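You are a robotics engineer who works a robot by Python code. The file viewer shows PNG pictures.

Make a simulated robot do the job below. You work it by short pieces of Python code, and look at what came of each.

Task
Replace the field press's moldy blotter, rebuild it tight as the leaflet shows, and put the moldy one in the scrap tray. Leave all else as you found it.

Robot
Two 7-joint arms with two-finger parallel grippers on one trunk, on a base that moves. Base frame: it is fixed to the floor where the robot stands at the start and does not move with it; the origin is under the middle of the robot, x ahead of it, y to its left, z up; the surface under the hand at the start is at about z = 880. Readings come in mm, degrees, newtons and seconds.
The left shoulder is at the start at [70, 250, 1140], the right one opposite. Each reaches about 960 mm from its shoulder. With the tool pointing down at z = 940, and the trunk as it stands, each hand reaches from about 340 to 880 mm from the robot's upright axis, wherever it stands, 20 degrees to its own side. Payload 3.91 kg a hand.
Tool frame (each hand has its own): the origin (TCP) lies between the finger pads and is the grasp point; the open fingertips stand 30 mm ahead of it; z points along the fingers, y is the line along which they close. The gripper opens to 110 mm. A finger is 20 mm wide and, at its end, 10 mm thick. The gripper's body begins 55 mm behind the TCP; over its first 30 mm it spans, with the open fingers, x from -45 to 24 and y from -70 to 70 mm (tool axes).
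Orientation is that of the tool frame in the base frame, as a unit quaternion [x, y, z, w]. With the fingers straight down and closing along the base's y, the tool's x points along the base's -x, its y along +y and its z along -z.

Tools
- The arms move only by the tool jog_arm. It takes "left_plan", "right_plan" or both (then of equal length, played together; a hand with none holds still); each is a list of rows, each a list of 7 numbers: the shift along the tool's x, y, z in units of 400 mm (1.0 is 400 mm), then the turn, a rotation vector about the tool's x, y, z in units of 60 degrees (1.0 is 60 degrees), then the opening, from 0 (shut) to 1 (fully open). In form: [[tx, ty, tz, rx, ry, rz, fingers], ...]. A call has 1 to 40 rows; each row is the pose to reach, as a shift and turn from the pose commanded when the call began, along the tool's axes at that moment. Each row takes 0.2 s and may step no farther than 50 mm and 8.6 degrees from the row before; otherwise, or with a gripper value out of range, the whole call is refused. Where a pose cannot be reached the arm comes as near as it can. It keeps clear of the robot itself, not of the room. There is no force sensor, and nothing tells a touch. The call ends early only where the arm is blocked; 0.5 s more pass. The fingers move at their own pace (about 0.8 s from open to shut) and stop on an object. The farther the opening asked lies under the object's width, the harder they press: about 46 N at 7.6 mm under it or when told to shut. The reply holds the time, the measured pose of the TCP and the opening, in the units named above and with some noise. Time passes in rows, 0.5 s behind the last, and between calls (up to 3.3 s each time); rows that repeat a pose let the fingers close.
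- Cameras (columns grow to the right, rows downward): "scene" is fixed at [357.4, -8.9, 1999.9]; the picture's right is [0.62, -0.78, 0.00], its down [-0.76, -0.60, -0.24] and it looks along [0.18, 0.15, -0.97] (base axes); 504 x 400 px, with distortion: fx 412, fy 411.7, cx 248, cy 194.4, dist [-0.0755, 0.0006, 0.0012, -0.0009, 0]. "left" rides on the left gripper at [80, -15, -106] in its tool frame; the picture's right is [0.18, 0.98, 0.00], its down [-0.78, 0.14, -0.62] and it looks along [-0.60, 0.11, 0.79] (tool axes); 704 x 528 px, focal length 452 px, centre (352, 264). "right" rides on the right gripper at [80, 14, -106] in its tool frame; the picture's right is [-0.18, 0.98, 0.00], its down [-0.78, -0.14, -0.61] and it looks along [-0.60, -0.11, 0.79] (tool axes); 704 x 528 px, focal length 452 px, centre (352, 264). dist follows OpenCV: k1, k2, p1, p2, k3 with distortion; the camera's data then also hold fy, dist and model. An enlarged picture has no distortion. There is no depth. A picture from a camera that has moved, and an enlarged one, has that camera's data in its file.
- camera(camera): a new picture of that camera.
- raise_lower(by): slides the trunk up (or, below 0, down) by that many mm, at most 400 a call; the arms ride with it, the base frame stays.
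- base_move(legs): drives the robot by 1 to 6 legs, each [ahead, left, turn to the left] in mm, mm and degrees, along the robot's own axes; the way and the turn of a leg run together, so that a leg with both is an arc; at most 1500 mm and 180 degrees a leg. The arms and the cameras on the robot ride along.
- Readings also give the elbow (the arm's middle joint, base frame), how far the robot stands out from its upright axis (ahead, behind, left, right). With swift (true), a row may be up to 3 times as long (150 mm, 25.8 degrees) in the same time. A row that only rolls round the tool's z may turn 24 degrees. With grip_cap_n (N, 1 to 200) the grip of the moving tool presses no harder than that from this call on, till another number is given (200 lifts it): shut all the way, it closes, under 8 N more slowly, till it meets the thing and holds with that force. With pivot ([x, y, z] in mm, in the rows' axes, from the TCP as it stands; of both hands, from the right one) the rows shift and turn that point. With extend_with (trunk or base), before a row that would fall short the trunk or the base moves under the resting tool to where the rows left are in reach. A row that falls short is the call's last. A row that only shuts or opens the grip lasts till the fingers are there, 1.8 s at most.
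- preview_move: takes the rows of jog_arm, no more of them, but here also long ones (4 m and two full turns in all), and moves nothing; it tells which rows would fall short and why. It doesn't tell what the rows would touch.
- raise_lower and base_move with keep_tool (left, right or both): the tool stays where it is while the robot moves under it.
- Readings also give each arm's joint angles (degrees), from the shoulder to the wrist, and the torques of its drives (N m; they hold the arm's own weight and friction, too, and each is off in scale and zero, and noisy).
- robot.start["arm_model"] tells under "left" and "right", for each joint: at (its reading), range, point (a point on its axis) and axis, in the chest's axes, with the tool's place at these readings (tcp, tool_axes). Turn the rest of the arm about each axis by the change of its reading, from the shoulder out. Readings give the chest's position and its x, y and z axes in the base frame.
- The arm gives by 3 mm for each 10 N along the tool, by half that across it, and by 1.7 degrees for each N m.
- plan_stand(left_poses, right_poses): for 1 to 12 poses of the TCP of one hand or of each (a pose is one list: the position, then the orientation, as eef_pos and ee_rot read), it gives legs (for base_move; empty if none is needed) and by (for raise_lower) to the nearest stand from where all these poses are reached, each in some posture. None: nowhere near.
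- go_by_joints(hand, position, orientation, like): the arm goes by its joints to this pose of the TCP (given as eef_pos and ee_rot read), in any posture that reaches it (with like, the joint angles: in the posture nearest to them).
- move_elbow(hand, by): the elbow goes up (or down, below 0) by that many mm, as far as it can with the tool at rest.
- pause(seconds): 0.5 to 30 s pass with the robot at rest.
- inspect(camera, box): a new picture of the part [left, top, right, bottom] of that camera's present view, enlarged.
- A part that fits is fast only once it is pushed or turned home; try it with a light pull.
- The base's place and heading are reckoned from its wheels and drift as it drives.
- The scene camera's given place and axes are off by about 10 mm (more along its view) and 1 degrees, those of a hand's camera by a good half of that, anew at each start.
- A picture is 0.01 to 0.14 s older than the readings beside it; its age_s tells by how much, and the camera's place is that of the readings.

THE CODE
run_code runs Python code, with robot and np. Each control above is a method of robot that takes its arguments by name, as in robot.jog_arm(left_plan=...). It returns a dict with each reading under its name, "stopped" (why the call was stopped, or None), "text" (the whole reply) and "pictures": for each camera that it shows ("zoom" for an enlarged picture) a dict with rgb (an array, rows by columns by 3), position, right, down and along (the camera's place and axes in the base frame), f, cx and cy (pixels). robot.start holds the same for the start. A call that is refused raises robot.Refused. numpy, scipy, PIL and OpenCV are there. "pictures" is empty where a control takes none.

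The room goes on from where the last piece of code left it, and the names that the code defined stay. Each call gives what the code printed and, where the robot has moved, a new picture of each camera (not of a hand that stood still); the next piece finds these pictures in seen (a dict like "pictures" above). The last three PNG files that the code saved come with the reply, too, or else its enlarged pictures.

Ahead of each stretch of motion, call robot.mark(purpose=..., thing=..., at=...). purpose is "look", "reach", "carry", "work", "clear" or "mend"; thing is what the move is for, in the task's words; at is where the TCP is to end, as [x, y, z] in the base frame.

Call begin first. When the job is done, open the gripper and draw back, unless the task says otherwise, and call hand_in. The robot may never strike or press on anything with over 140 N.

Request:
begin()

```text
The code runs in /workdir/runs/start0.
time_s: 0.0
left_eef_pos: [495.5, 504.3, 1071.3]
left_ee_rot: [0.001, 1.0, -0.001, 0.0]
left_gripper_width: 110.1
left_joint angles: [-16.9, 115.6, 16.4, 103.7, 113.3, -82.3, 19.6]
left_joint torques: [11.93, 16.32, 9.57, -2.84, 0.08, 0.07, -0.01]
left_elbow: [140.4, 606.6, 1303.7]
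right_eef_pos: [575.2, -13.4, 1118.7]
right_ee_rot: [-0.001, 1.0, 0.0, 0.0]
right_gripper_width: 109.9
right_joint angles: [97.5, 16.9, -74.5, 88.9, -83.0, 107.6, -105.9]
right_joint torques: [27.14, 1.99, 10.6, -0.35, -0.22, 0.33, 0.57]
right_elbow: [453.5, -351.1, 1196.0]
trunk travel left (down, up): [-575.0, 365.0]
robot x, y, heading: [-3.7, 4.1, -0.1]
stands out: [623.0, 290.0, 692.0, 422.0]
chest position: [2.9, 1.8, 1139.0]
chest axes: [[1.0, 0.0, -0.0036], [0.0, 1.0, -0.0016], [0.0036, 0.0016, 1.0]]
at 0 s; pictures: scene, right, left
```

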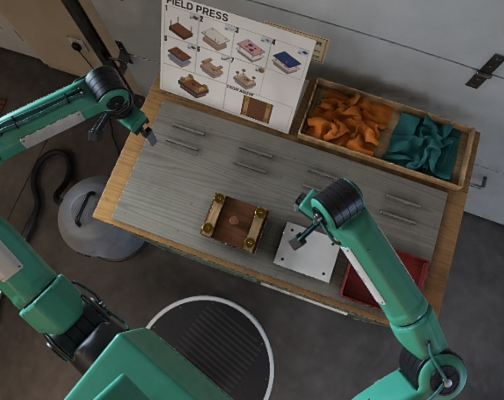

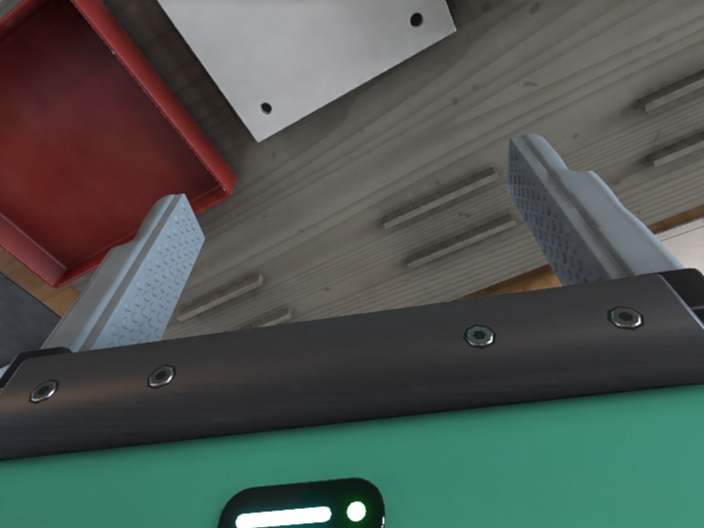

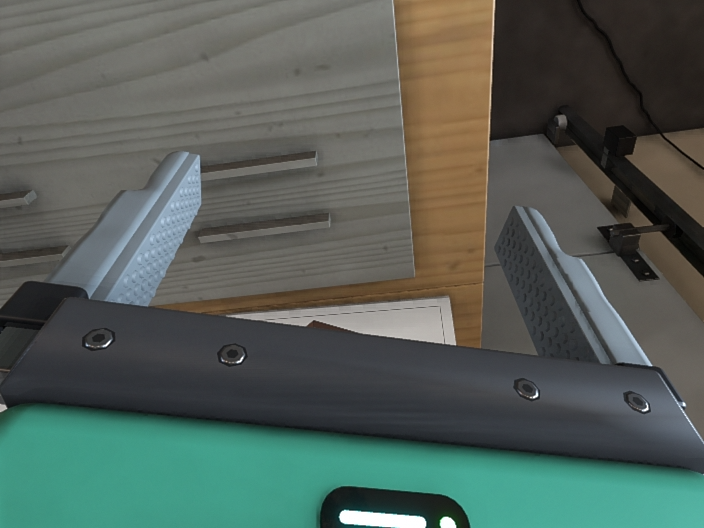

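```python
from PIL import Image
import cv2
def save(a,name): Image.fromarray(a).save(name)
def insp(cam,box,name=None):
    r=robot.inspect(camera=cam,box=box)
    p=r['pictures']['zoom']
    if name: save(p['rgb'],name)
    return p
p1=insp('scene',[150,0,325,140],'a.png')
p2=insp('scene',[190,180,290,265],'b.png')
p3=insp('scene',[260,195,440,325],'c.png')
print({k:(v if k!='rgb' else v.shape) for k,v in p1.items()})
print(robot.start.keys())
print({k:(v if k!='rgb' else v.shape) for k,v in robot.start['pictures']['scene'].items()})
print(robot.start['arm_model'])
```

```text
{'position': array([ 357.4,   -8.9, 1999.9]), 'right': array([ 0.6205, -0.7842,  0.    ]), 'down': array([-0.7621, -0.603 , -0.2357]), 'along': array([ 0.1849,  0.1463, -0.9718]), 'f': 1126.4, 'cx': 281.1, 'cy': 544.5, 'age_s': 0.039, 'rgb': (396, 504, 3)}
dict_keys(['stopped', 'text', 'time_s', 'left_eef_pos', 'left_ee_rot', 'left_gripper_width', 'left_joint angles', 'left_joint torques', 'left_elbow', 'right_eef_pos', 'right_ee_rot', 'right_gripper_width', 'right_joint angles', 'right_joint torques', 'right_elbow', 'trunk travel left (down, up)', 'robot x, y, heading', 'stands out', 'chest position', 'chest axes', 'pictures', 'arm_model'])
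{'position': array([ 357.4,   -8.9, 1999.9]), 'right': array([ 0.6205, -0.7842,  0.    ]), 'down': array([-0.7621, -0.603 , -0.2357]), 'along': array([ 0.1849,  0.1463, -0.9718]), 'f': 412.0, 'cx': 248.0, 'cy': 194.4, 'fy': 411.7, 'dist': array([-0.0755,  0.0006,  0.0012, -0.0009,  0.    ]), 'model': 'radial', 'age_s': 0.039, 'rgb': (400, 504, 3)}
{'left': {'at': [-16.88, 115.62, 16.4, 103.69, 113.31, -82.28, 19.62], 'range': [[-66.0, 170.0], [-23.0, 147.0], [-147.0, 147.0], [2.0, 144.0], [-164.0, 164.0], [-115.0, 115.0], [-172.0, 172.0]], 'point': [[65.9, 172.6, 0.8], [65.9, 248.2, 1.0], [80.8, 356.3, 50.8], [135.3, 606.2, 166.6], [253.1, 583.8, 159.3], [488.2, 500.3, 126.8], [488.5, 500.4, 71.8]], 'axis': [[0.0, -1.0, -0.0016], [0.958, 0.0005, -0.2868], [-0.124, -0.901, -0.4156], [0.0224, 0.4162, -0.909], [-0.9345, 0.3318, 0.1289], [-0.3352, -0.9422, -0.0044], [-0.0066, -0.0023, 1.0]], 'slides': [False, False, False, False, False, False, False], 'tcp': [489.4, 500.8, -63.2], 'tool_axes': [[-1.0, -0.0007, -0.0066], [-0.0007, 1.0, 0.0023], [0.0066, 0.0023, -1.0]]}, 'right': {'at': [97.51, 16.87, -74.51, 88.87, -82.96, 107.6, -105.93], 'range': [[-66.0, 170.0], [-23.0, 147.0], [-147.0, 147.0], [2.0, 144.0], [-164.0, 164.0], [-115.0, 115.0], [-172.0, 172.0]], 'point': [[65.9, -176.2, 0.3], [65.9, -251.8, 0.2], [179.7, -286.6, 15.5], [450.0, -349.5, 57.5], [499.6, -247.3, 96.2], [565.0, -16.8, 173.2], [565.4, -16.7, 118.2]], 'axis': [[0.0, -1.0, -0.0016], [0.1344, 0.0016, -0.9909], [0.9483, -0.2904, 0.1281], [-0.2063, -0.2571, 0.9441], [0.2598, 0.9158, 0.3062], [-0.9615, 0.2746, -0.0055], [0.0064, 0.0024, -1.0]], 'slides': [False, False, False, False, False, False, False], 'tcp': [566.2, -16.4, -16.8], 'tool_axes': [[-1.0, 0.0001, -0.0064], [0.0001, 1.0, 0.0024], [0.0064, 0.0024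, -1.0]]}}
at 0 s; pictures: a.png, b.png, c.png
```

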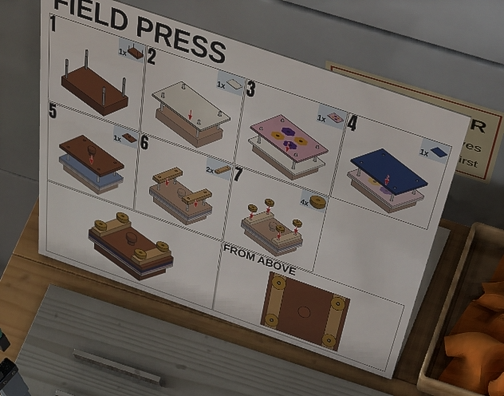

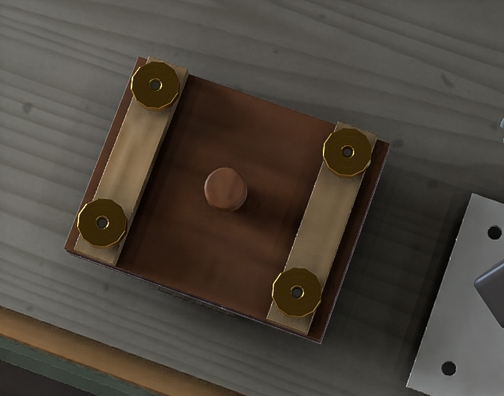

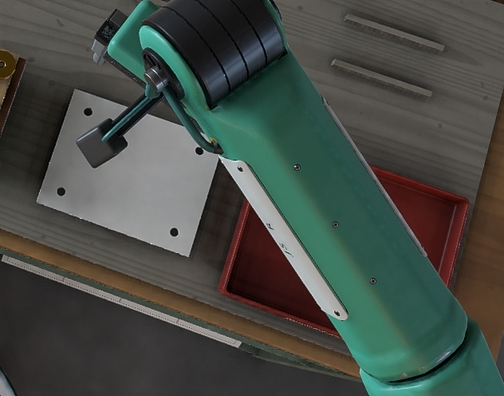

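```python
def big(p,name,s=2):
    a=p['rgb']; Image.fromarray(a).resize((a.shape[1]*s,a.shape[0]*s),Image.LANCZOS).save(name)
big(insp('scene',[160,0,240,64]),'a.png')
big(insp('scene',[232,18,312,82]),'b.png')
big(insp('scene',[160,40,240,104]),'c.png')
```

```text
at 0 s; pictures: a.png, b.png, c.png
```

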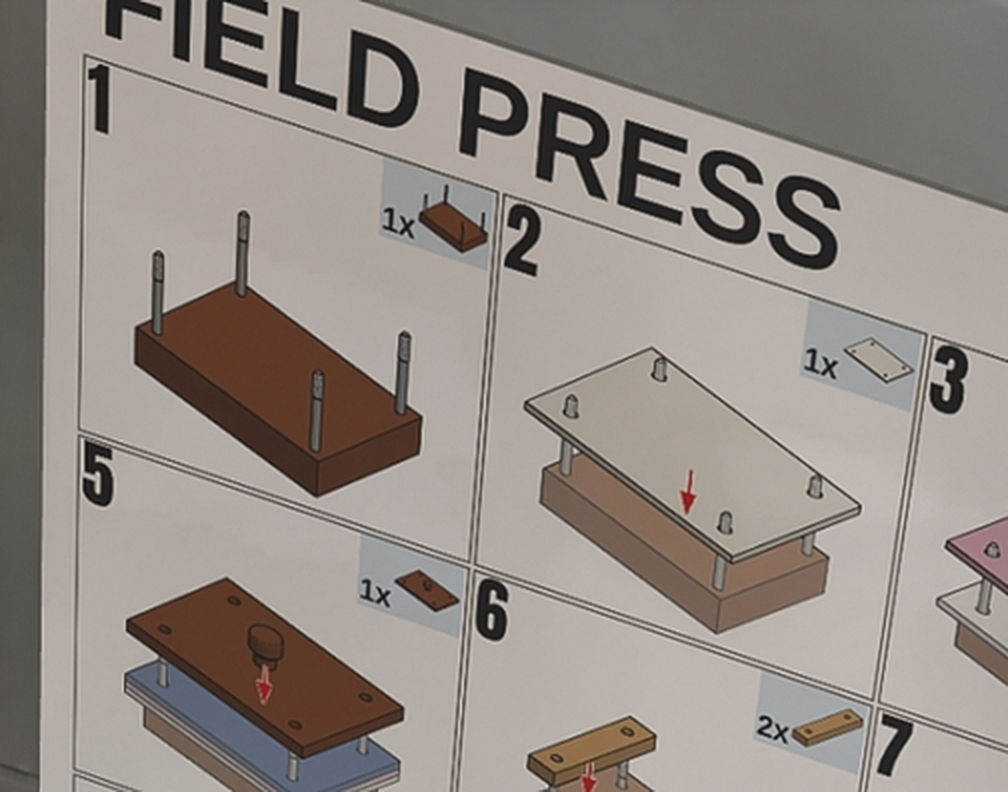

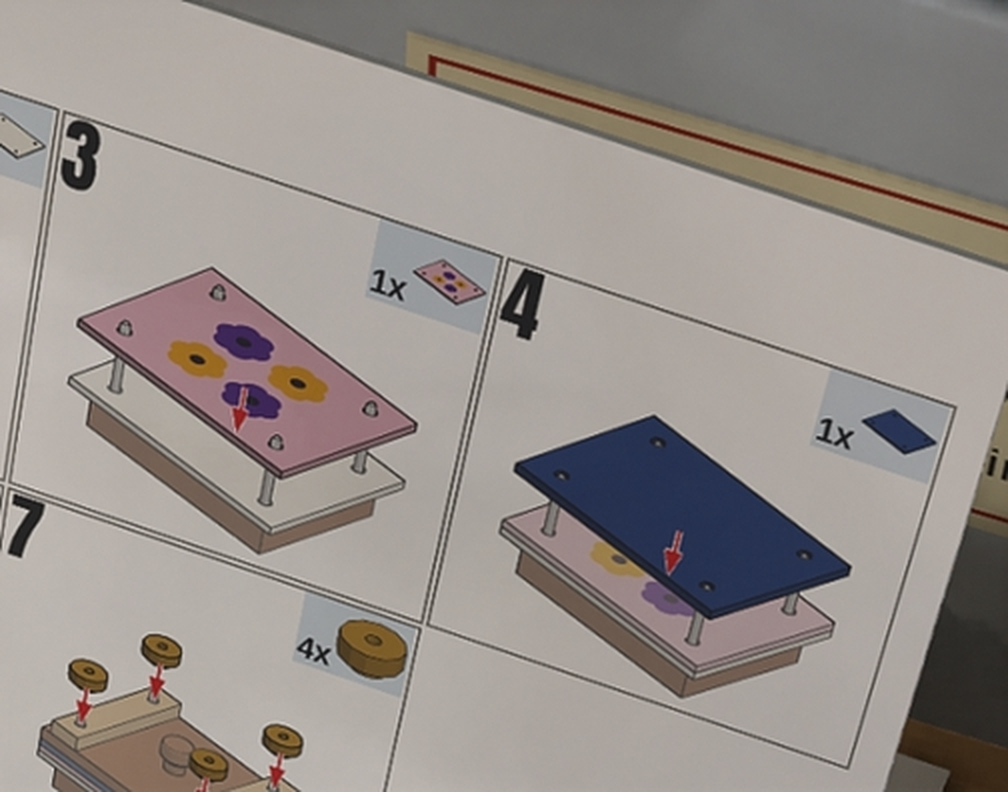

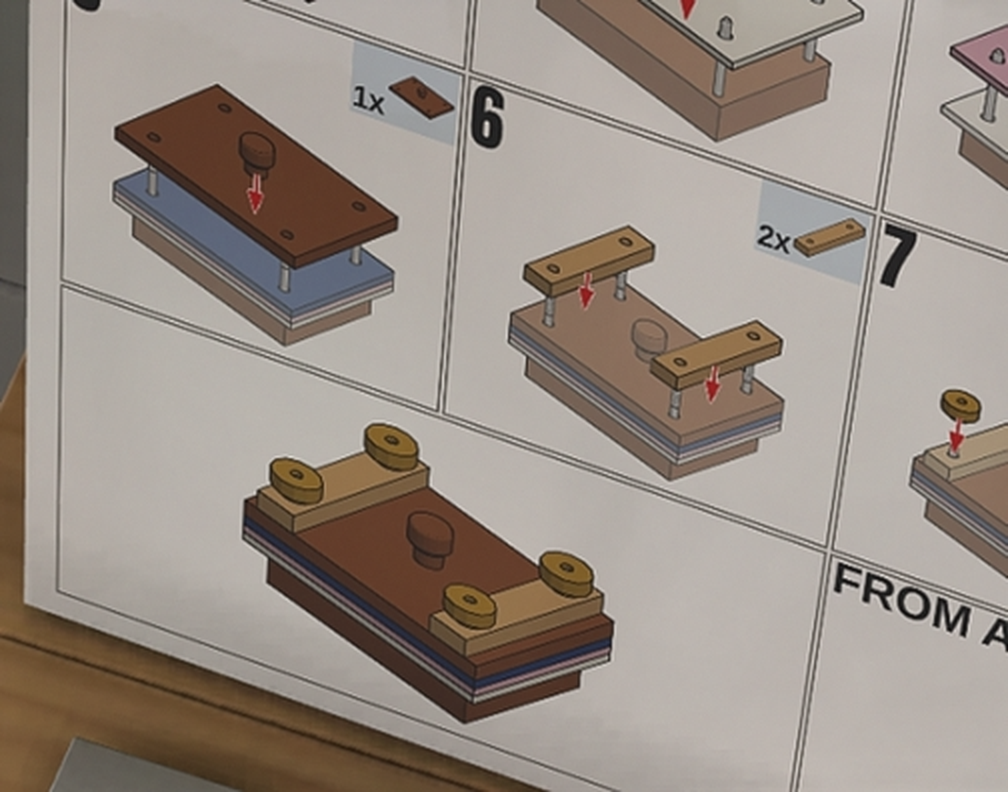

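```python
big(insp('scene',[220,60,304,128]),'a.png')
big(insp('scene',[262,14,342,78]),'b.png')
big(insp('scene',[90,90,330,280]),'c.png')
```

```text
at 0 s; pictures: a.png, b.png, c.png
```

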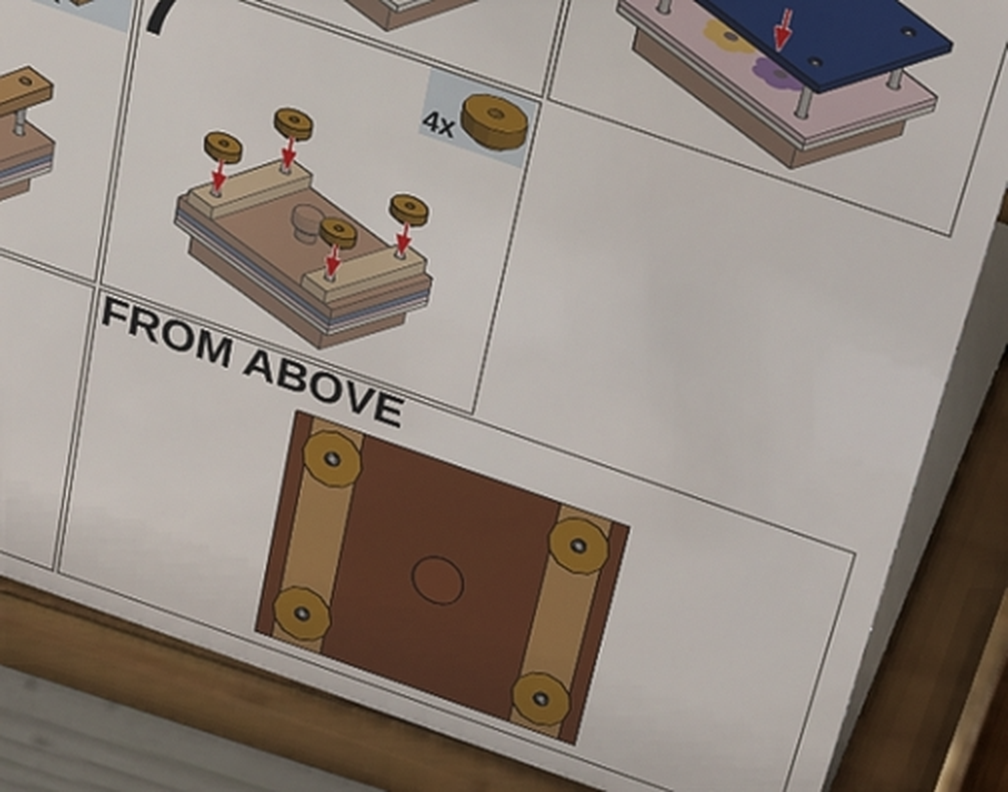

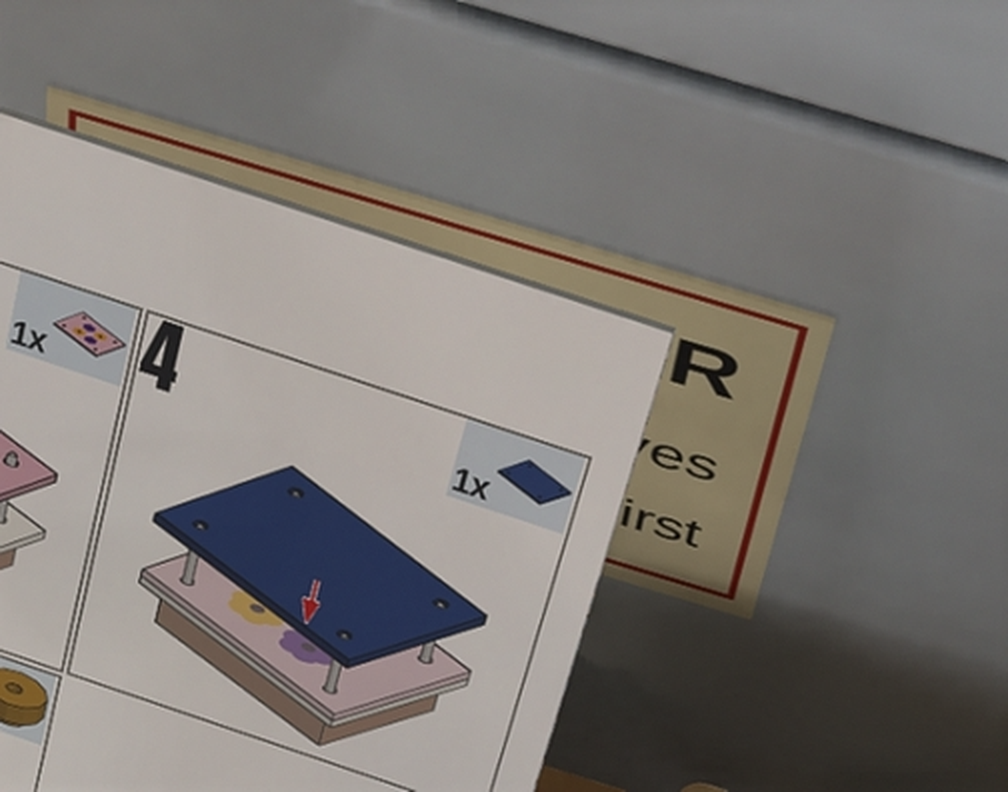

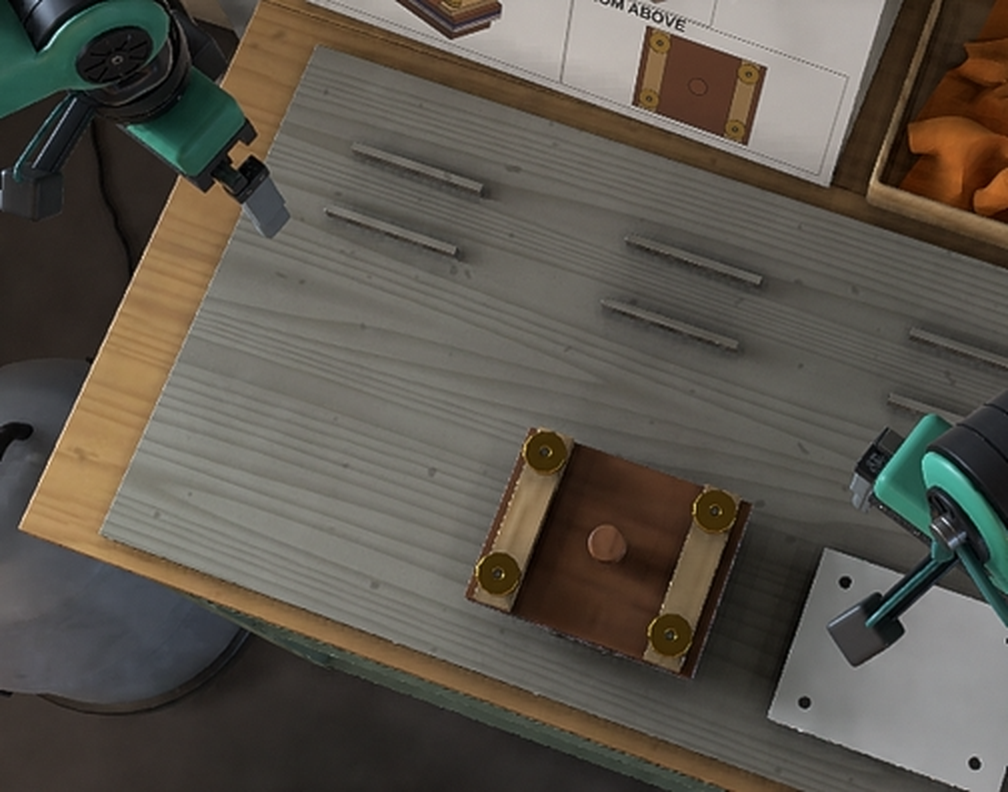

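```python
from scipy.spatial.transform import Rotation as Rot
np.set_printoptions(precision=1,suppress=True,linewidth=160)
def ray(p,u,v):
    if 'dist' in p:
        K=np.array([[p['f'],0,p['cx']],[0,p.get('fy',p['f']),p['cy']],[0,0,1]])
        x,y=cv2.undistortPoints(np.array([[[u,v]]],float),K,np.array(p['dist']))[0,0]
    else: x,y=(u-p['cx'])/p['f'],(v-p['cy'])/p['f']
    d=np.array(p['along'])+x*np.array(p['right'])+y*np.array(p['down'])
    return np.array(p['position'],float),d/np.linalg.norm(d)
def onz(p,u,v,z):
    o,d=ray(p,u,v); return o+d*(z-o[2])/d[2]
def proj(p,X):
    X=np.asarray(X,float); d=X-np.array(p['position'])
    z=d@np.array(p['along']); x=d@np.array(p['right'])/z; y=d@np.array(p['down'])/z
    if 'dist' in p:
        k1,k2,p1,p2,k3=p['dist']; r2=x*x+y*y; s=1+k1*r2+k2*r2*r2
        x,y=x*s+2*p1*x*y+p2*(r2+2*x*x),y*s+p1*(r2+2*y*y)+2*p2*x*y
    return np.stack([p['f']*x+p['cx'],p.get('fy',p['f'])*y+p['cy']],-1)
def ortho(p,x0,x1,y0,y1,z,s=2,name=None,R=None,O=None):
    # picture up = +x, left=+y
    xs=np.arange(x1,x0,-1/s); ys=np.arange(y1,y0,-1/s)
    X,Y=np.meshgrid(xs,ys,indexing='ij')
    P=np.stack([X,Y,np.full_like(X,z)],-1)
    if R is not None: P=P@R.T+O
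    uv=proj(p,P).astype(np.float32)
    im=cv2.remap(p['rgb'],uv[...,0],uv[...,1],cv2.INTER_CUBIC)
    if name: save(im,name)
    return im
S0=robot.start['pictures']['scene']
for n,(u,v),z in [('bench fl',(94,217),880),('mat fl',(113,219),880),('mat bl',(166,100),880),('mat br',(448,192),880),('bench fr',(425,338),880),('knob',(234.5,218),950),
  ('nut1',(220.5,198),950),('nut2',(259,212.5),950),('nut3',(249,243),950),('nut4',(210,228),950),
  ('blot',(287,222),900),('blot',(273,262),900),('blot',(328,282),900),('tray',(338,294),910),('tray',(429,261),910)]:
    print(n,onz(S0,u,v,z))
im=ortho(S0,100,1100,-600,700,885,s=1)
for x in range(100,1100,100): cv2.line(im,(0,1100-x),(1300,1100-x),(255,255,0),1); cv2.putText(im,str(x),(2,1100-x-2),0,0.5,(255,255,0),1)
for y in range(-600,700,100): cv2.line(im,(700-y,0),(700-y,1000),(255,255,0),1); cv2.putText(im,str(y),(700-y+2,14),0,0.5,(255,255,0),1)
save(im,'a.png')
big(insp('scene',[290,160,470,340]),'b.png')
print(robot.start['text'])
```

```text
bench fl [253.4 456.2 880. ]
mat fl [282.7 410.2 880. ]
mat bl [646.3 531.7 880. ]
mat br [ 931. -284.  880.]
bench fr [ 554.8 -448.5  880. ]
knob [486.2 137.5 950. ]
nut1 [504.9 199.6 950. ]
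nut2 [536.9  96.8 950. ]
nut3 [458.6  67.9 950. ]
nut4 [426.7 170.6 950. ]
blot [571.9  26.2 900. ]
blot [463.3  -9.5 900. ]
blot [ 511.4 -155.3  900. ]
tray [ 501.3 -192.5  910. ]
tray [ 721.1 -336.4  910. ]
time_s: 0.0
left_eef_pos: [495.5, 504.3, 1071.3]
left_ee_rot: [0.001, 1.0, -0.001, 0.0]
left_gripper_width: 110.1
left_joint angles: [-16.9, 115.6, 16.4, 103.7, 113.3, -82.3, 19.6]
left_joint torques: [11.93, 16.32, 9.57, -2.84, 0.08, 0.07, -0.01]
left_elbow: [140.4, 606.6, 1303.7]
right_eef_pos: [575.2, -13.4, 1118.7]
right_ee_rot: [-0.001, 1.0, 0.0, 0.0]
right_gripper_width: 109.9
right_joint angles: [97.5, 16.9, -74.5, 88.9, -83.0, 107.6, -105.9]
right_joint torques: [27.14, 1.99, 10.6, -0.35, -0.22, 0.33, 0.57]
right_elbow: [453.5, -351.1, 1196.0]
trunk travel left (down, up): [-575.0, 365.0]
robot x, y, heading: [-3.7, 4.1, -0.1]
stands out: [623.0, 290.0, 692.0, 422.0]
chest position: [2.9, 1.8, 1139.0]
chest axes: [[1.0, 0.0, -0.0036], [0.0, 1.0, -0.0016], [0.0036, 0.0016, 1.0]]
at 0 s; pictures: a.png, b.png
```

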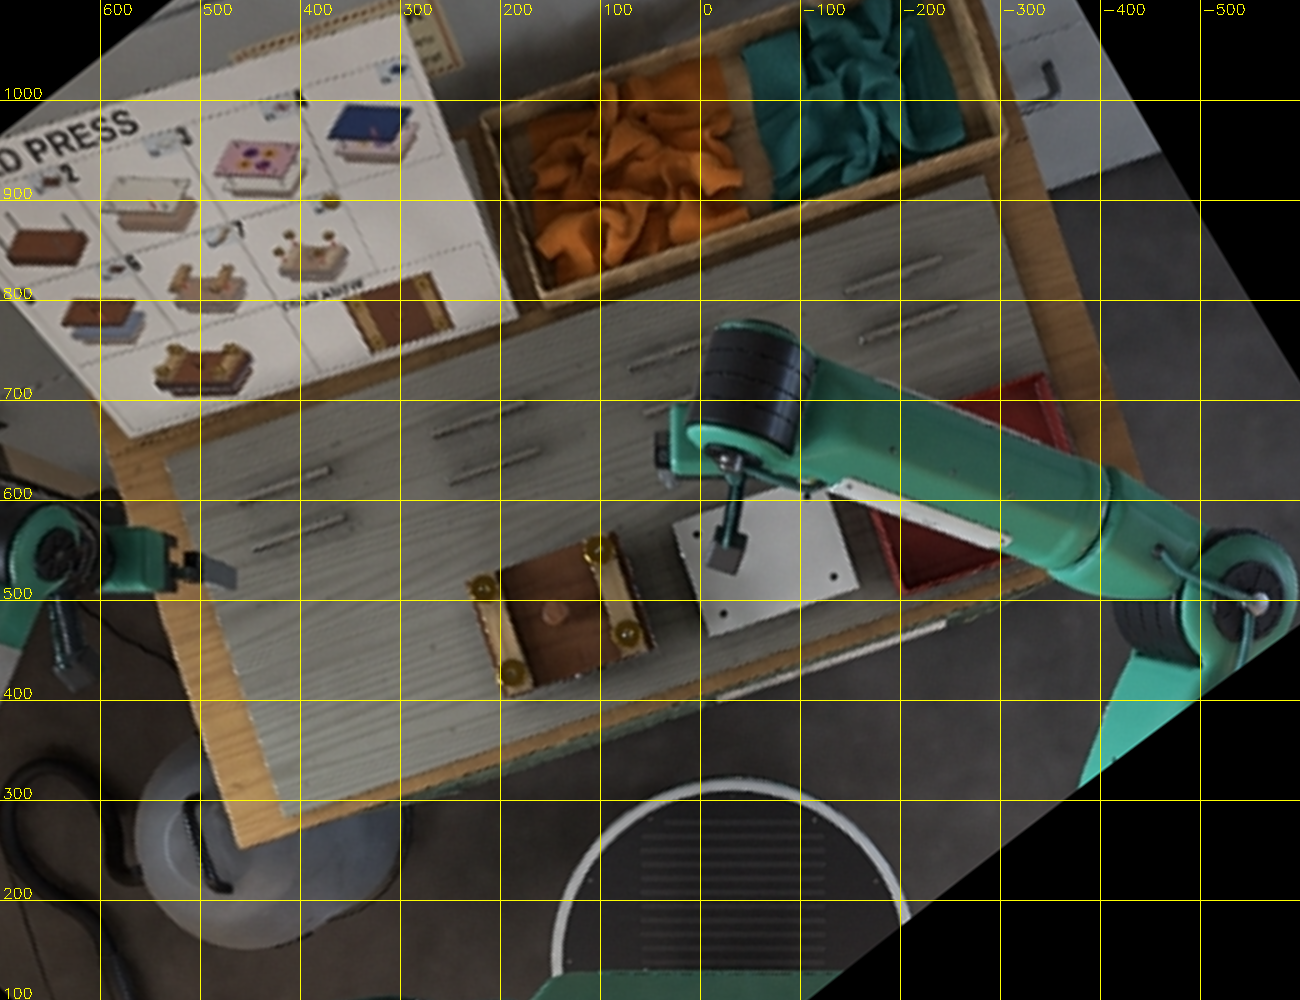

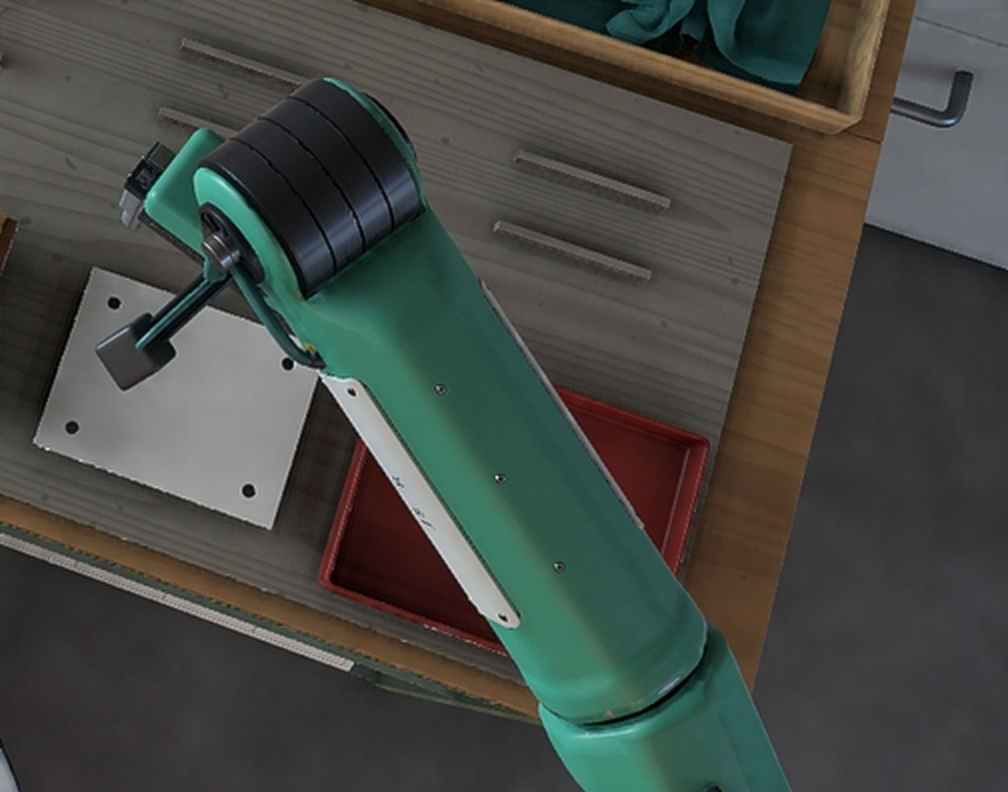

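```python
zs=insp('scene',[266,212,350,290]); big(zs,'a.png')
zr=insp('right',[140,0,480,260]); big(zr,'b.png')
zp=insp('scene',[194,184,278,260]); big(zp,'c.png')
for z in (zs,zr,zp): print({k:(v if k!='rgb' else v.shape) for k,v in z.items()})
```

```text
{'position': array([ 357.4,   -8.9, 1999.9]), 'right': array([ 0.6, -0.8,  0. ]), 'down': array([-0.8, -0.6, -0.2]), 'along': array([ 0.2,  0.1, -1. ]), 'f': 2068.7, 'cx': -51.7, 'cy': -88.7, 'age_s': 0.039, 'rgb': (396, 504, 3)}
{'position': array([ 494.9,    0.6, 1224.2]), 'right': array([ 0.2,  1. , -0. ]), 'down': array([ 0.8, -0.1,  0.6]), 'along': array([ 0.6, -0.1, -0.8]), 'f': 918.4, 'cx': 437.3, 'cy': 536.1, 'age_s': 0.045, 'rgb': (528, 704, 3)}
{'position': array([ 357.4,   -8.9, 1999.9]), 'right': array([ 0.6, -0.8,  0. ]), 'down': array([-0.8, -0.6, -0.2]), 'along': array([ 0.2,  0.1, -1. ]), 'f': 2138.2, 'cx': 314.4, 'cy': 53.9, 'age_s': 0.039, 'rgb': (396, 504, 3)}
at 0 s; pictures: a.png, b.png, c.png
```

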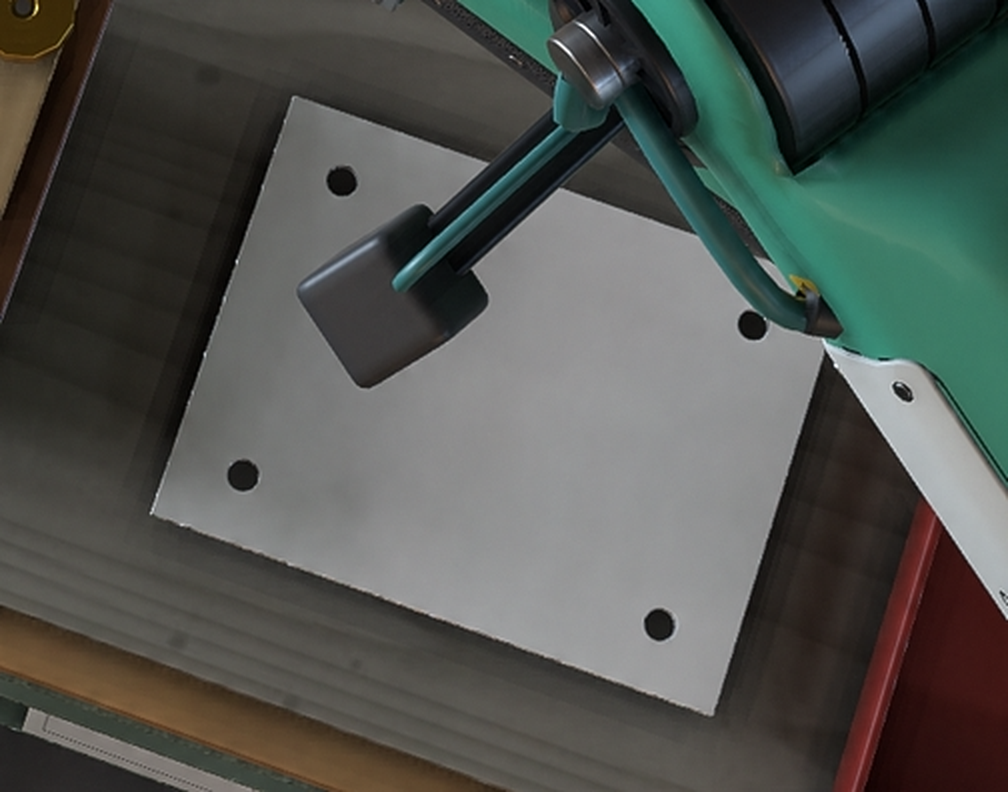

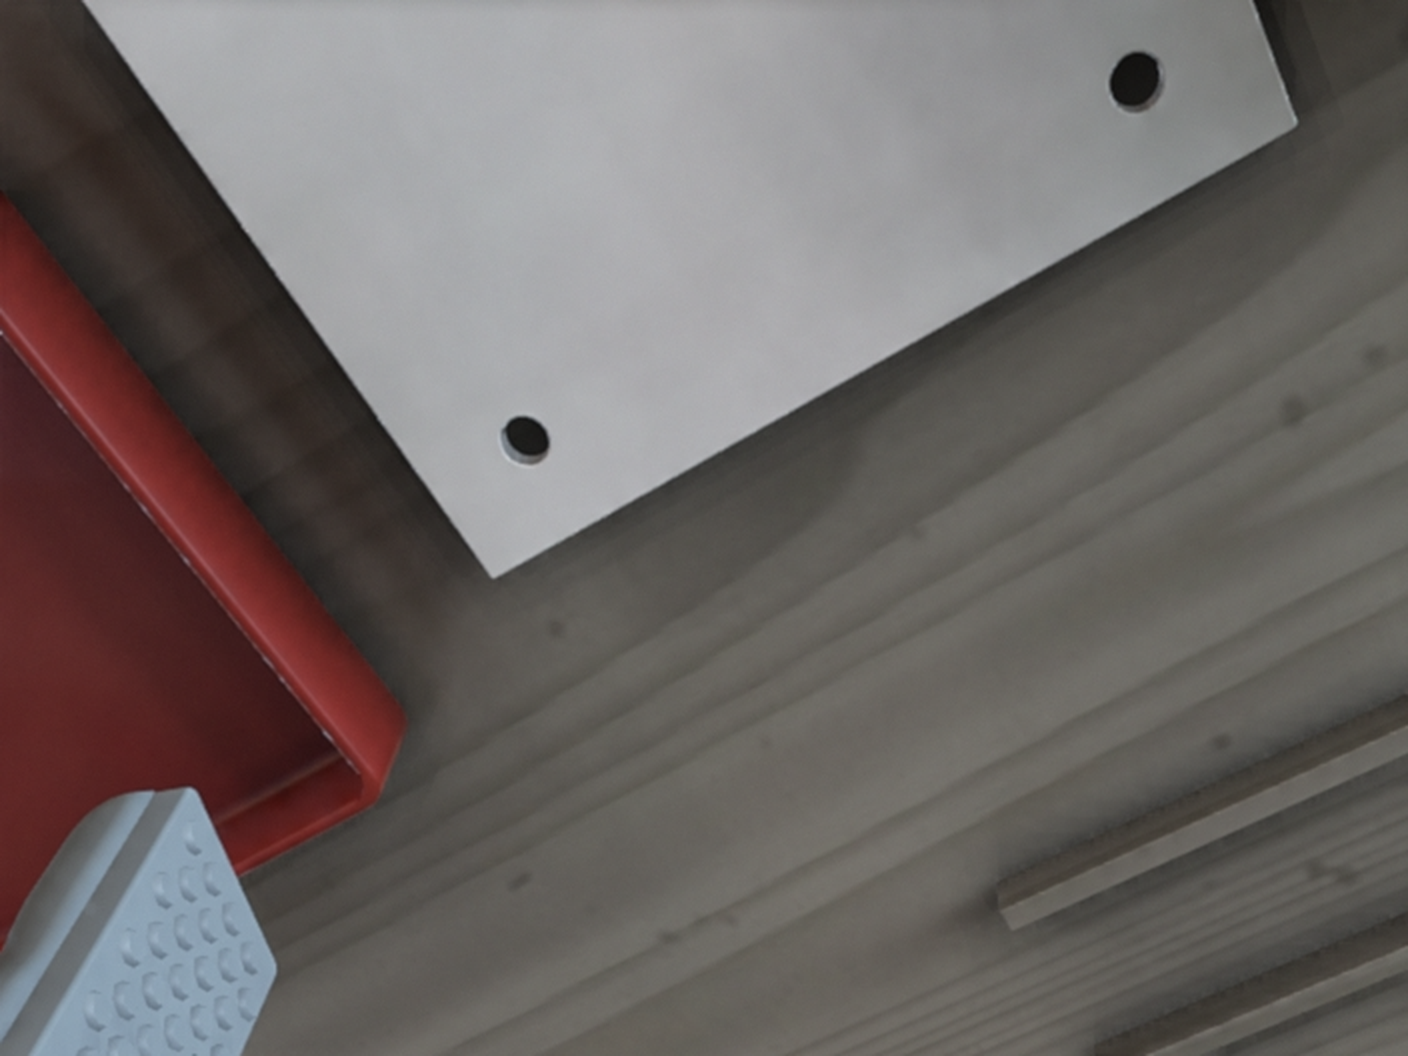

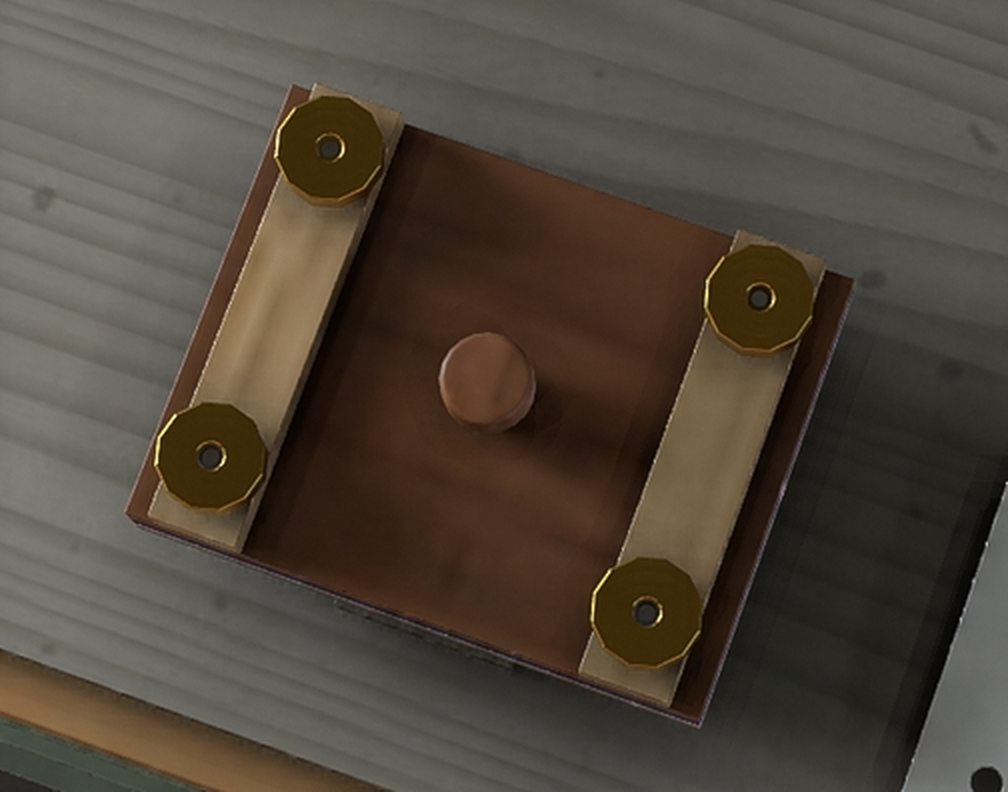

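```python
def h2(u,v,s=2): return ((u+0.5)/s-0.5,(v+0.5)/s-0.5)
def tri(*rays):
    A=np.zeros((3,3));b=np.zeros(3)
    for o,d in rays:
        M=np.eye(3)-np.outer(d,d);A+=M;b+=M@o
    X=np.linalg.solve(A,b)
    return X,[round(float(np.linalg.norm(np.cross(X-o,d))),1) for o,d in rays]
print(tri(ray(zs,*h2(342,181)),ray(zr,*h2(1137,82))))
print(tri(ray(zs,*h2(752,325)),ray(zr,*h2(525,440))))
print(tri(ray(zs,*h2(293,96)),ray(zr,*h2(1297,123))))
for z in (885,895,905,915):
    c=[onz(zs,*h2(*q),z) for q in [(293,96),(151,513),(713,715),(342,181),(243,475),(660,624),(752,325)]]
    n=np.linalg.norm
    print(z,'W',n(c[0]-c[1]),'L',n(c[1]-c[2]),'holes',n(c[3]-c[4]),n(c[4]-c[5]),n(c[5]-c[6]),n(c[6]-c[3]),np.mean(c[3:],0))
    a,b=onz(zr,*h2(1137,82),z),onz(zr,*h2(525,440),z);print('   hand',a,b,n(a-b))
for z in (920,930,940,950,960):
    c=[onz(zp,*h2(*q),z) for q in [(293,85),(125,513),(699,720),(853,280),(330,148),(210,456),(646,612),(760,298)]]
    print(z,[round(n(c[i]-c[j]),1) for i,j in [(0,1),(1,2),(2,3),(3,0),(4,5),(5,6),(6,7),(7,4)]],np.mean(c[4:],0), 'nut d',n(onz(zp,*h2(591,612),z)-onz(zp,*h2(702,612),z)))
d=c[4]-c[5]+c[7]-c[6];print(np.degrees(np.arctan2(d[1],d[0])))
d=c[4]-c[7]+c[5]-c[6];print(np.degrees(np.arctan2(d[1],d[0])))
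```

```text
(array([ 495.3,   -1.2, 1242.6]), [3.8, 3.8])
(array([ 634.6, -117.8,  757.3]), [3.5, 3.5])
(array([ 528.6,   20.9, 1099.2]), [5.8, 5.8])
885 W 119.58132537662208 L 156.45297988909147 holes 84.09579636598491 116.4378759213394 84.03869128113116 116.21914891895103 [544.9 -66.4 885. ]
   hand [559.8  32.4 885. ] [598.7 -84.3 885. ] 123.00245236463738
895 W 118.50875092710521 L 155.04968829442745 holes 83.34150632772163 115.39349637230951 83.28491344203243 115.17673122302361 [543.2 -65.8 895. ]
   hand [557.9  31.4 895. ] [595.7 -81.8 895. ] 119.37620082086859
905 W 117.43617647758853 L 153.64639669976347 holes 82.58721628945818 114.34911682327964 82.5311356029336 114.13431352709618 [541.5 -65.3 905. ]
   hand [555.9  30.5 905. ] [592.6 -79.3 905. ] 115.7499492770998
915 W 116.36360202807178 L 152.24310510509943 holes 81.83292625119479 113.3047372742498 81.77735776383466 113.09189583116873 [539.8 -64.8 915. ]
   hand [554.   29.5 915. ] [589.5 -76.8 915. ] 112.123697733331
920 [np.float64(119.2), np.float64(154.7), np.float64(119.5), np.float64(154.0), np.float64(85.7), np.float64(118.0), np.float64(85.9), np.float64(118.0)] [484.7 138.5 920. ] nut d 28.04246574071819
930 [np.float64(118.0), np.float64(153.3), np.float64(118.4), np.float64(152.6), np.float64(84.9), np.float64(116.9), np.float64(85.1), np.float64(116.9)] [483.5 137.2 930. ] nut d 27.782789236035242
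940 [np.float64(116.9), np.float64(151.8), np.float64(117.3), np.float64(151.2), np.float64(84.1), np.float64(115.8), np.float64(84.3), np.float64(115.9)] [482.3 135.8 940. ] nut d 27.523112731352203
950 [np.float64(115.8), np.float64(150.4), np.float64(116.2), np.float64(149.7), np.float64(83.3), np.float64(114.7), np.float64(83.6), np.float64(114.8)] [481.1 134.4 950. ] nut d 27.2634362266692
960 [np.float64(114.7), np.float64(149.0), np.float64(115.1), np.float64(148.3), np.float64(82.6), np.float64(113.6), np.float64(82.8), np.float64(113.7)] [479.9 133.1 960. ] nut d 27.003759721986157
18.38082569154038
108.70355565541806
at 0 s; pictures: none, as the robot has not moved
```

```python
big(insp('left',[60,130,260,320]),'a.png',1)
big(insp('left',[470,180,670,380]),'b.png',1)
big(insp('scene',[205,228,255,268]),'c.png')
A=np.radians(18.5)
RB=np.array([[np.cos(A),-np.sin(A),0],[np.sin(A),np.cos(A),0],[0,0,1]])
def W(u,v,z): return RB@np.array([u,v,z],float)
def B(X): return np.asarray(X,float)@RB
R0=robot.start['pictures']['right'];L0=robot.start['pictures']['left']
for z in (880,892):
    print(z,'rails R',[B(onz(R0,*q,z)) for q in [(384,228),(497,178),(408,267),(514,225),(644,108),(652,166),(262,283),(179,319)]])
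    print(z,'rails L',[B(onz(L0,*q,z)) for q in [(316,162),(329,223),(199,239),(33,200),(414,276),(393,0)]])
zz=insp('scene',[90,90,330,280])
for z in (880,892):
    print(z,'scene',[B(onz(zz,*h2(*q),z)) for q in [(353,147),(486,187),(326,210),(458,250),(627,238),(762,279),(603,302),(738,344),(910,332),(889,397),(317,45),(103,535),(20,527)]])
for z in (880,905): print('tray',B(onz(R0,234,178,z)),B(onz(R0,229,196,z)),B(onz(R0,55,287,z)))
```

```text
880 rails R [array([ 683.2, -240.9,  880. ]), array([ 683.7, -135.3,  880. ]), array([ 735.1, -240.6,  880. ]), array([ 736.8, -136.3,  880. ]), array([680.2, -19.2, 880. ]), array([734.6, -19.7, 880. ]), array([ 683.7, -377. ,  880. ]), array([ 682.4, -484.7,  880. ])]
880 rails L [array([686., 287., 880.]), array([737.6, 287.3, 880. ]), array([737.9, 182. , 880. ]), array([686.3,  71.1, 880. ]), array([800.2, 349.5, 880. ]), array([594.1, 349.5, 880. ])]
892 rails R [array([ 675.8, -238. ,  892. ]), array([ 676.3, -136.1,  892. ]), array([ 725.9, -237.6,  892. ]), array([ 727.5, -137. ,  892. ]), array([672.9, -24. , 892. ]), array([725.3, -24.5, 892. ]), array([ 676.2, -369.4,  892. ]), array([ 675. , -473.2,  892. ])]
892 rails L [array([680.5, 288.9, 892. ]), array([730. , 289.1, 892. ]), array([730.4, 188.1, 892. ]), array([680.8,  81.7, 892. ]), array([790.1, 348.8, 892. ]), array([592.4, 348.8, 892. ])]
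880 scene [array([715.8, 250.4, 880. ]), array([719.6, 150.3, 880. ]), array([665.1, 250.2, 880. ]), array([669. , 151.7, 880. ]), array([717.6,  43.3, 880. ]), array([721.1, -55.8, 880. ]), array([667.6,  42.8, 880. ]), array([670.8, -55.6, 880. ]), array([ 719.4, -164.9,  880. ]), array([ 670.2, -165.6,  880. ]), array([780.2, 305. , 880. ]), array([399.1, 302. , 880. ]), array([385.1, 356.9, 880. ])]
892 scene [array([711.7, 246.4, 892. ]), array([715.5, 147.4, 892. ]), array([661.6, 246.2, 892. ]), array([665.4, 148.8, 892. ]), array([713.5,  41.5, 892. ]), array([717. , -56.5, 892. ]), array([664.1,  41. , 892. ]), array([667.2, -56.4, 892. ]), array([ 715.3, -164.4,  892. ]), array([ 666.6, -165.2,  892. ]), array([775.5, 300.5, 892. ]), array([398.5, 297.5, 892. ]), array([384.6, 351.8, 892. ])]
tray [ 577.4 -329.4  880. ] [ 589.1 -343.9  880. ] [ 587.8 -563.2  880. ]
tray [ 569.6 -316.8  905. ] [ 580.4 -330.3  905. ] [ 579.2 -533.7  905. ]
at 0 s; pictures: a.png, b.png, c.png
```

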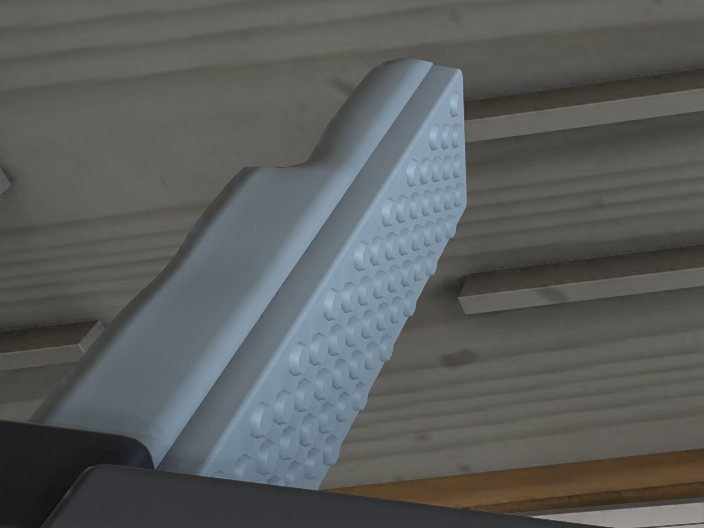

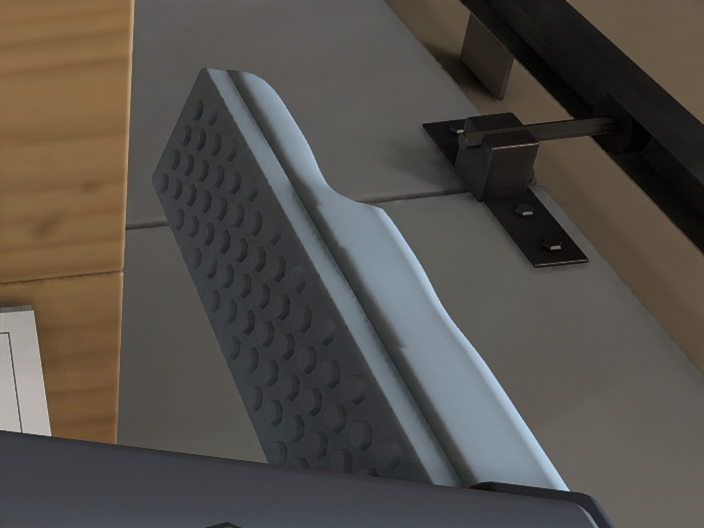

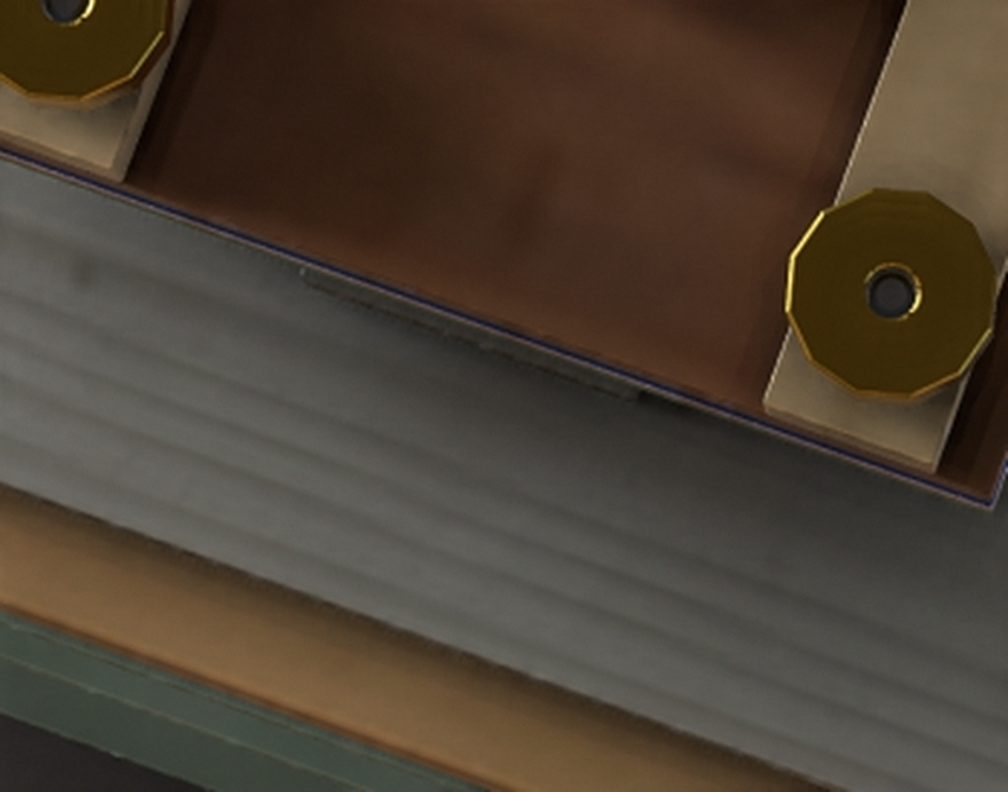

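```python
RD=np.diag([-1.,1,-1])
def RZ(a): return Rot.from_euler('z',a,degrees=True).as_matrix()
def ORI(psi): return RZ(psi+18.5)@RD     # psi measured in the bench frame
def rd(r,h): return np.array(r[h+'_eef_pos'],float),Rot.from_quat(r[h+'_ee_rot']).as_matrix()
for i in range(4):
    r=robot.camera(camera='right'); print({k:v for k,v in r.items() if k not in('pictures',)} if i==0 else '', r['pictures']['right']['position'].round(2).tolist())
for h,P in (('left',L0),('right',R0)):
    p,R=rd(robot.start,h)
    print(h,[proj(P,p+R@np.array([x,y,30.])) for y in(-55,55) for x in (10,-10)])
    print(np.round(R.T@(P['position']-p),2).tolist(),[np.round(R.T@P[k],4).tolist() for k in('right','down','along')])
big(insp('right',[100,160,260,280]),'a.png',1)
big(insp('right',[460,110,620,230]),'b.png',1)
```

```text
{'stopped': None, 'text': 'taken', 'taken': ''} [494.9, 0.6, 1224.2]
 [494.9, 0.6, 1224.2]
 [494.9, 0.6, 1224.2]
 [494.9, 0.6, 1224.2]
left [array([186.4, 149.8]), array([188.8, 203.9]), array([514.4, 204.8]), array([492.9, 250.9])]
[78.07, -14.27, -105.07] [[0.1816, 0.9834, 0.0002], [-0.7754, 0.1433, -0.615], [-0.6048, 0.1116, 0.7885]]
right [array([192.9, 208.1]), array([213.9, 253.6]), array([517.5, 155. ]), array([515.1, 208.1])]
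[80.27, 14.16, -105.5] [[-0.1799, 0.9837, 0.0011], [-0.7745, -0.1408, -0.6167], [-0.6065, -0.1118, 0.7872]]
at 0 s; pictures: a.png, b.png
```

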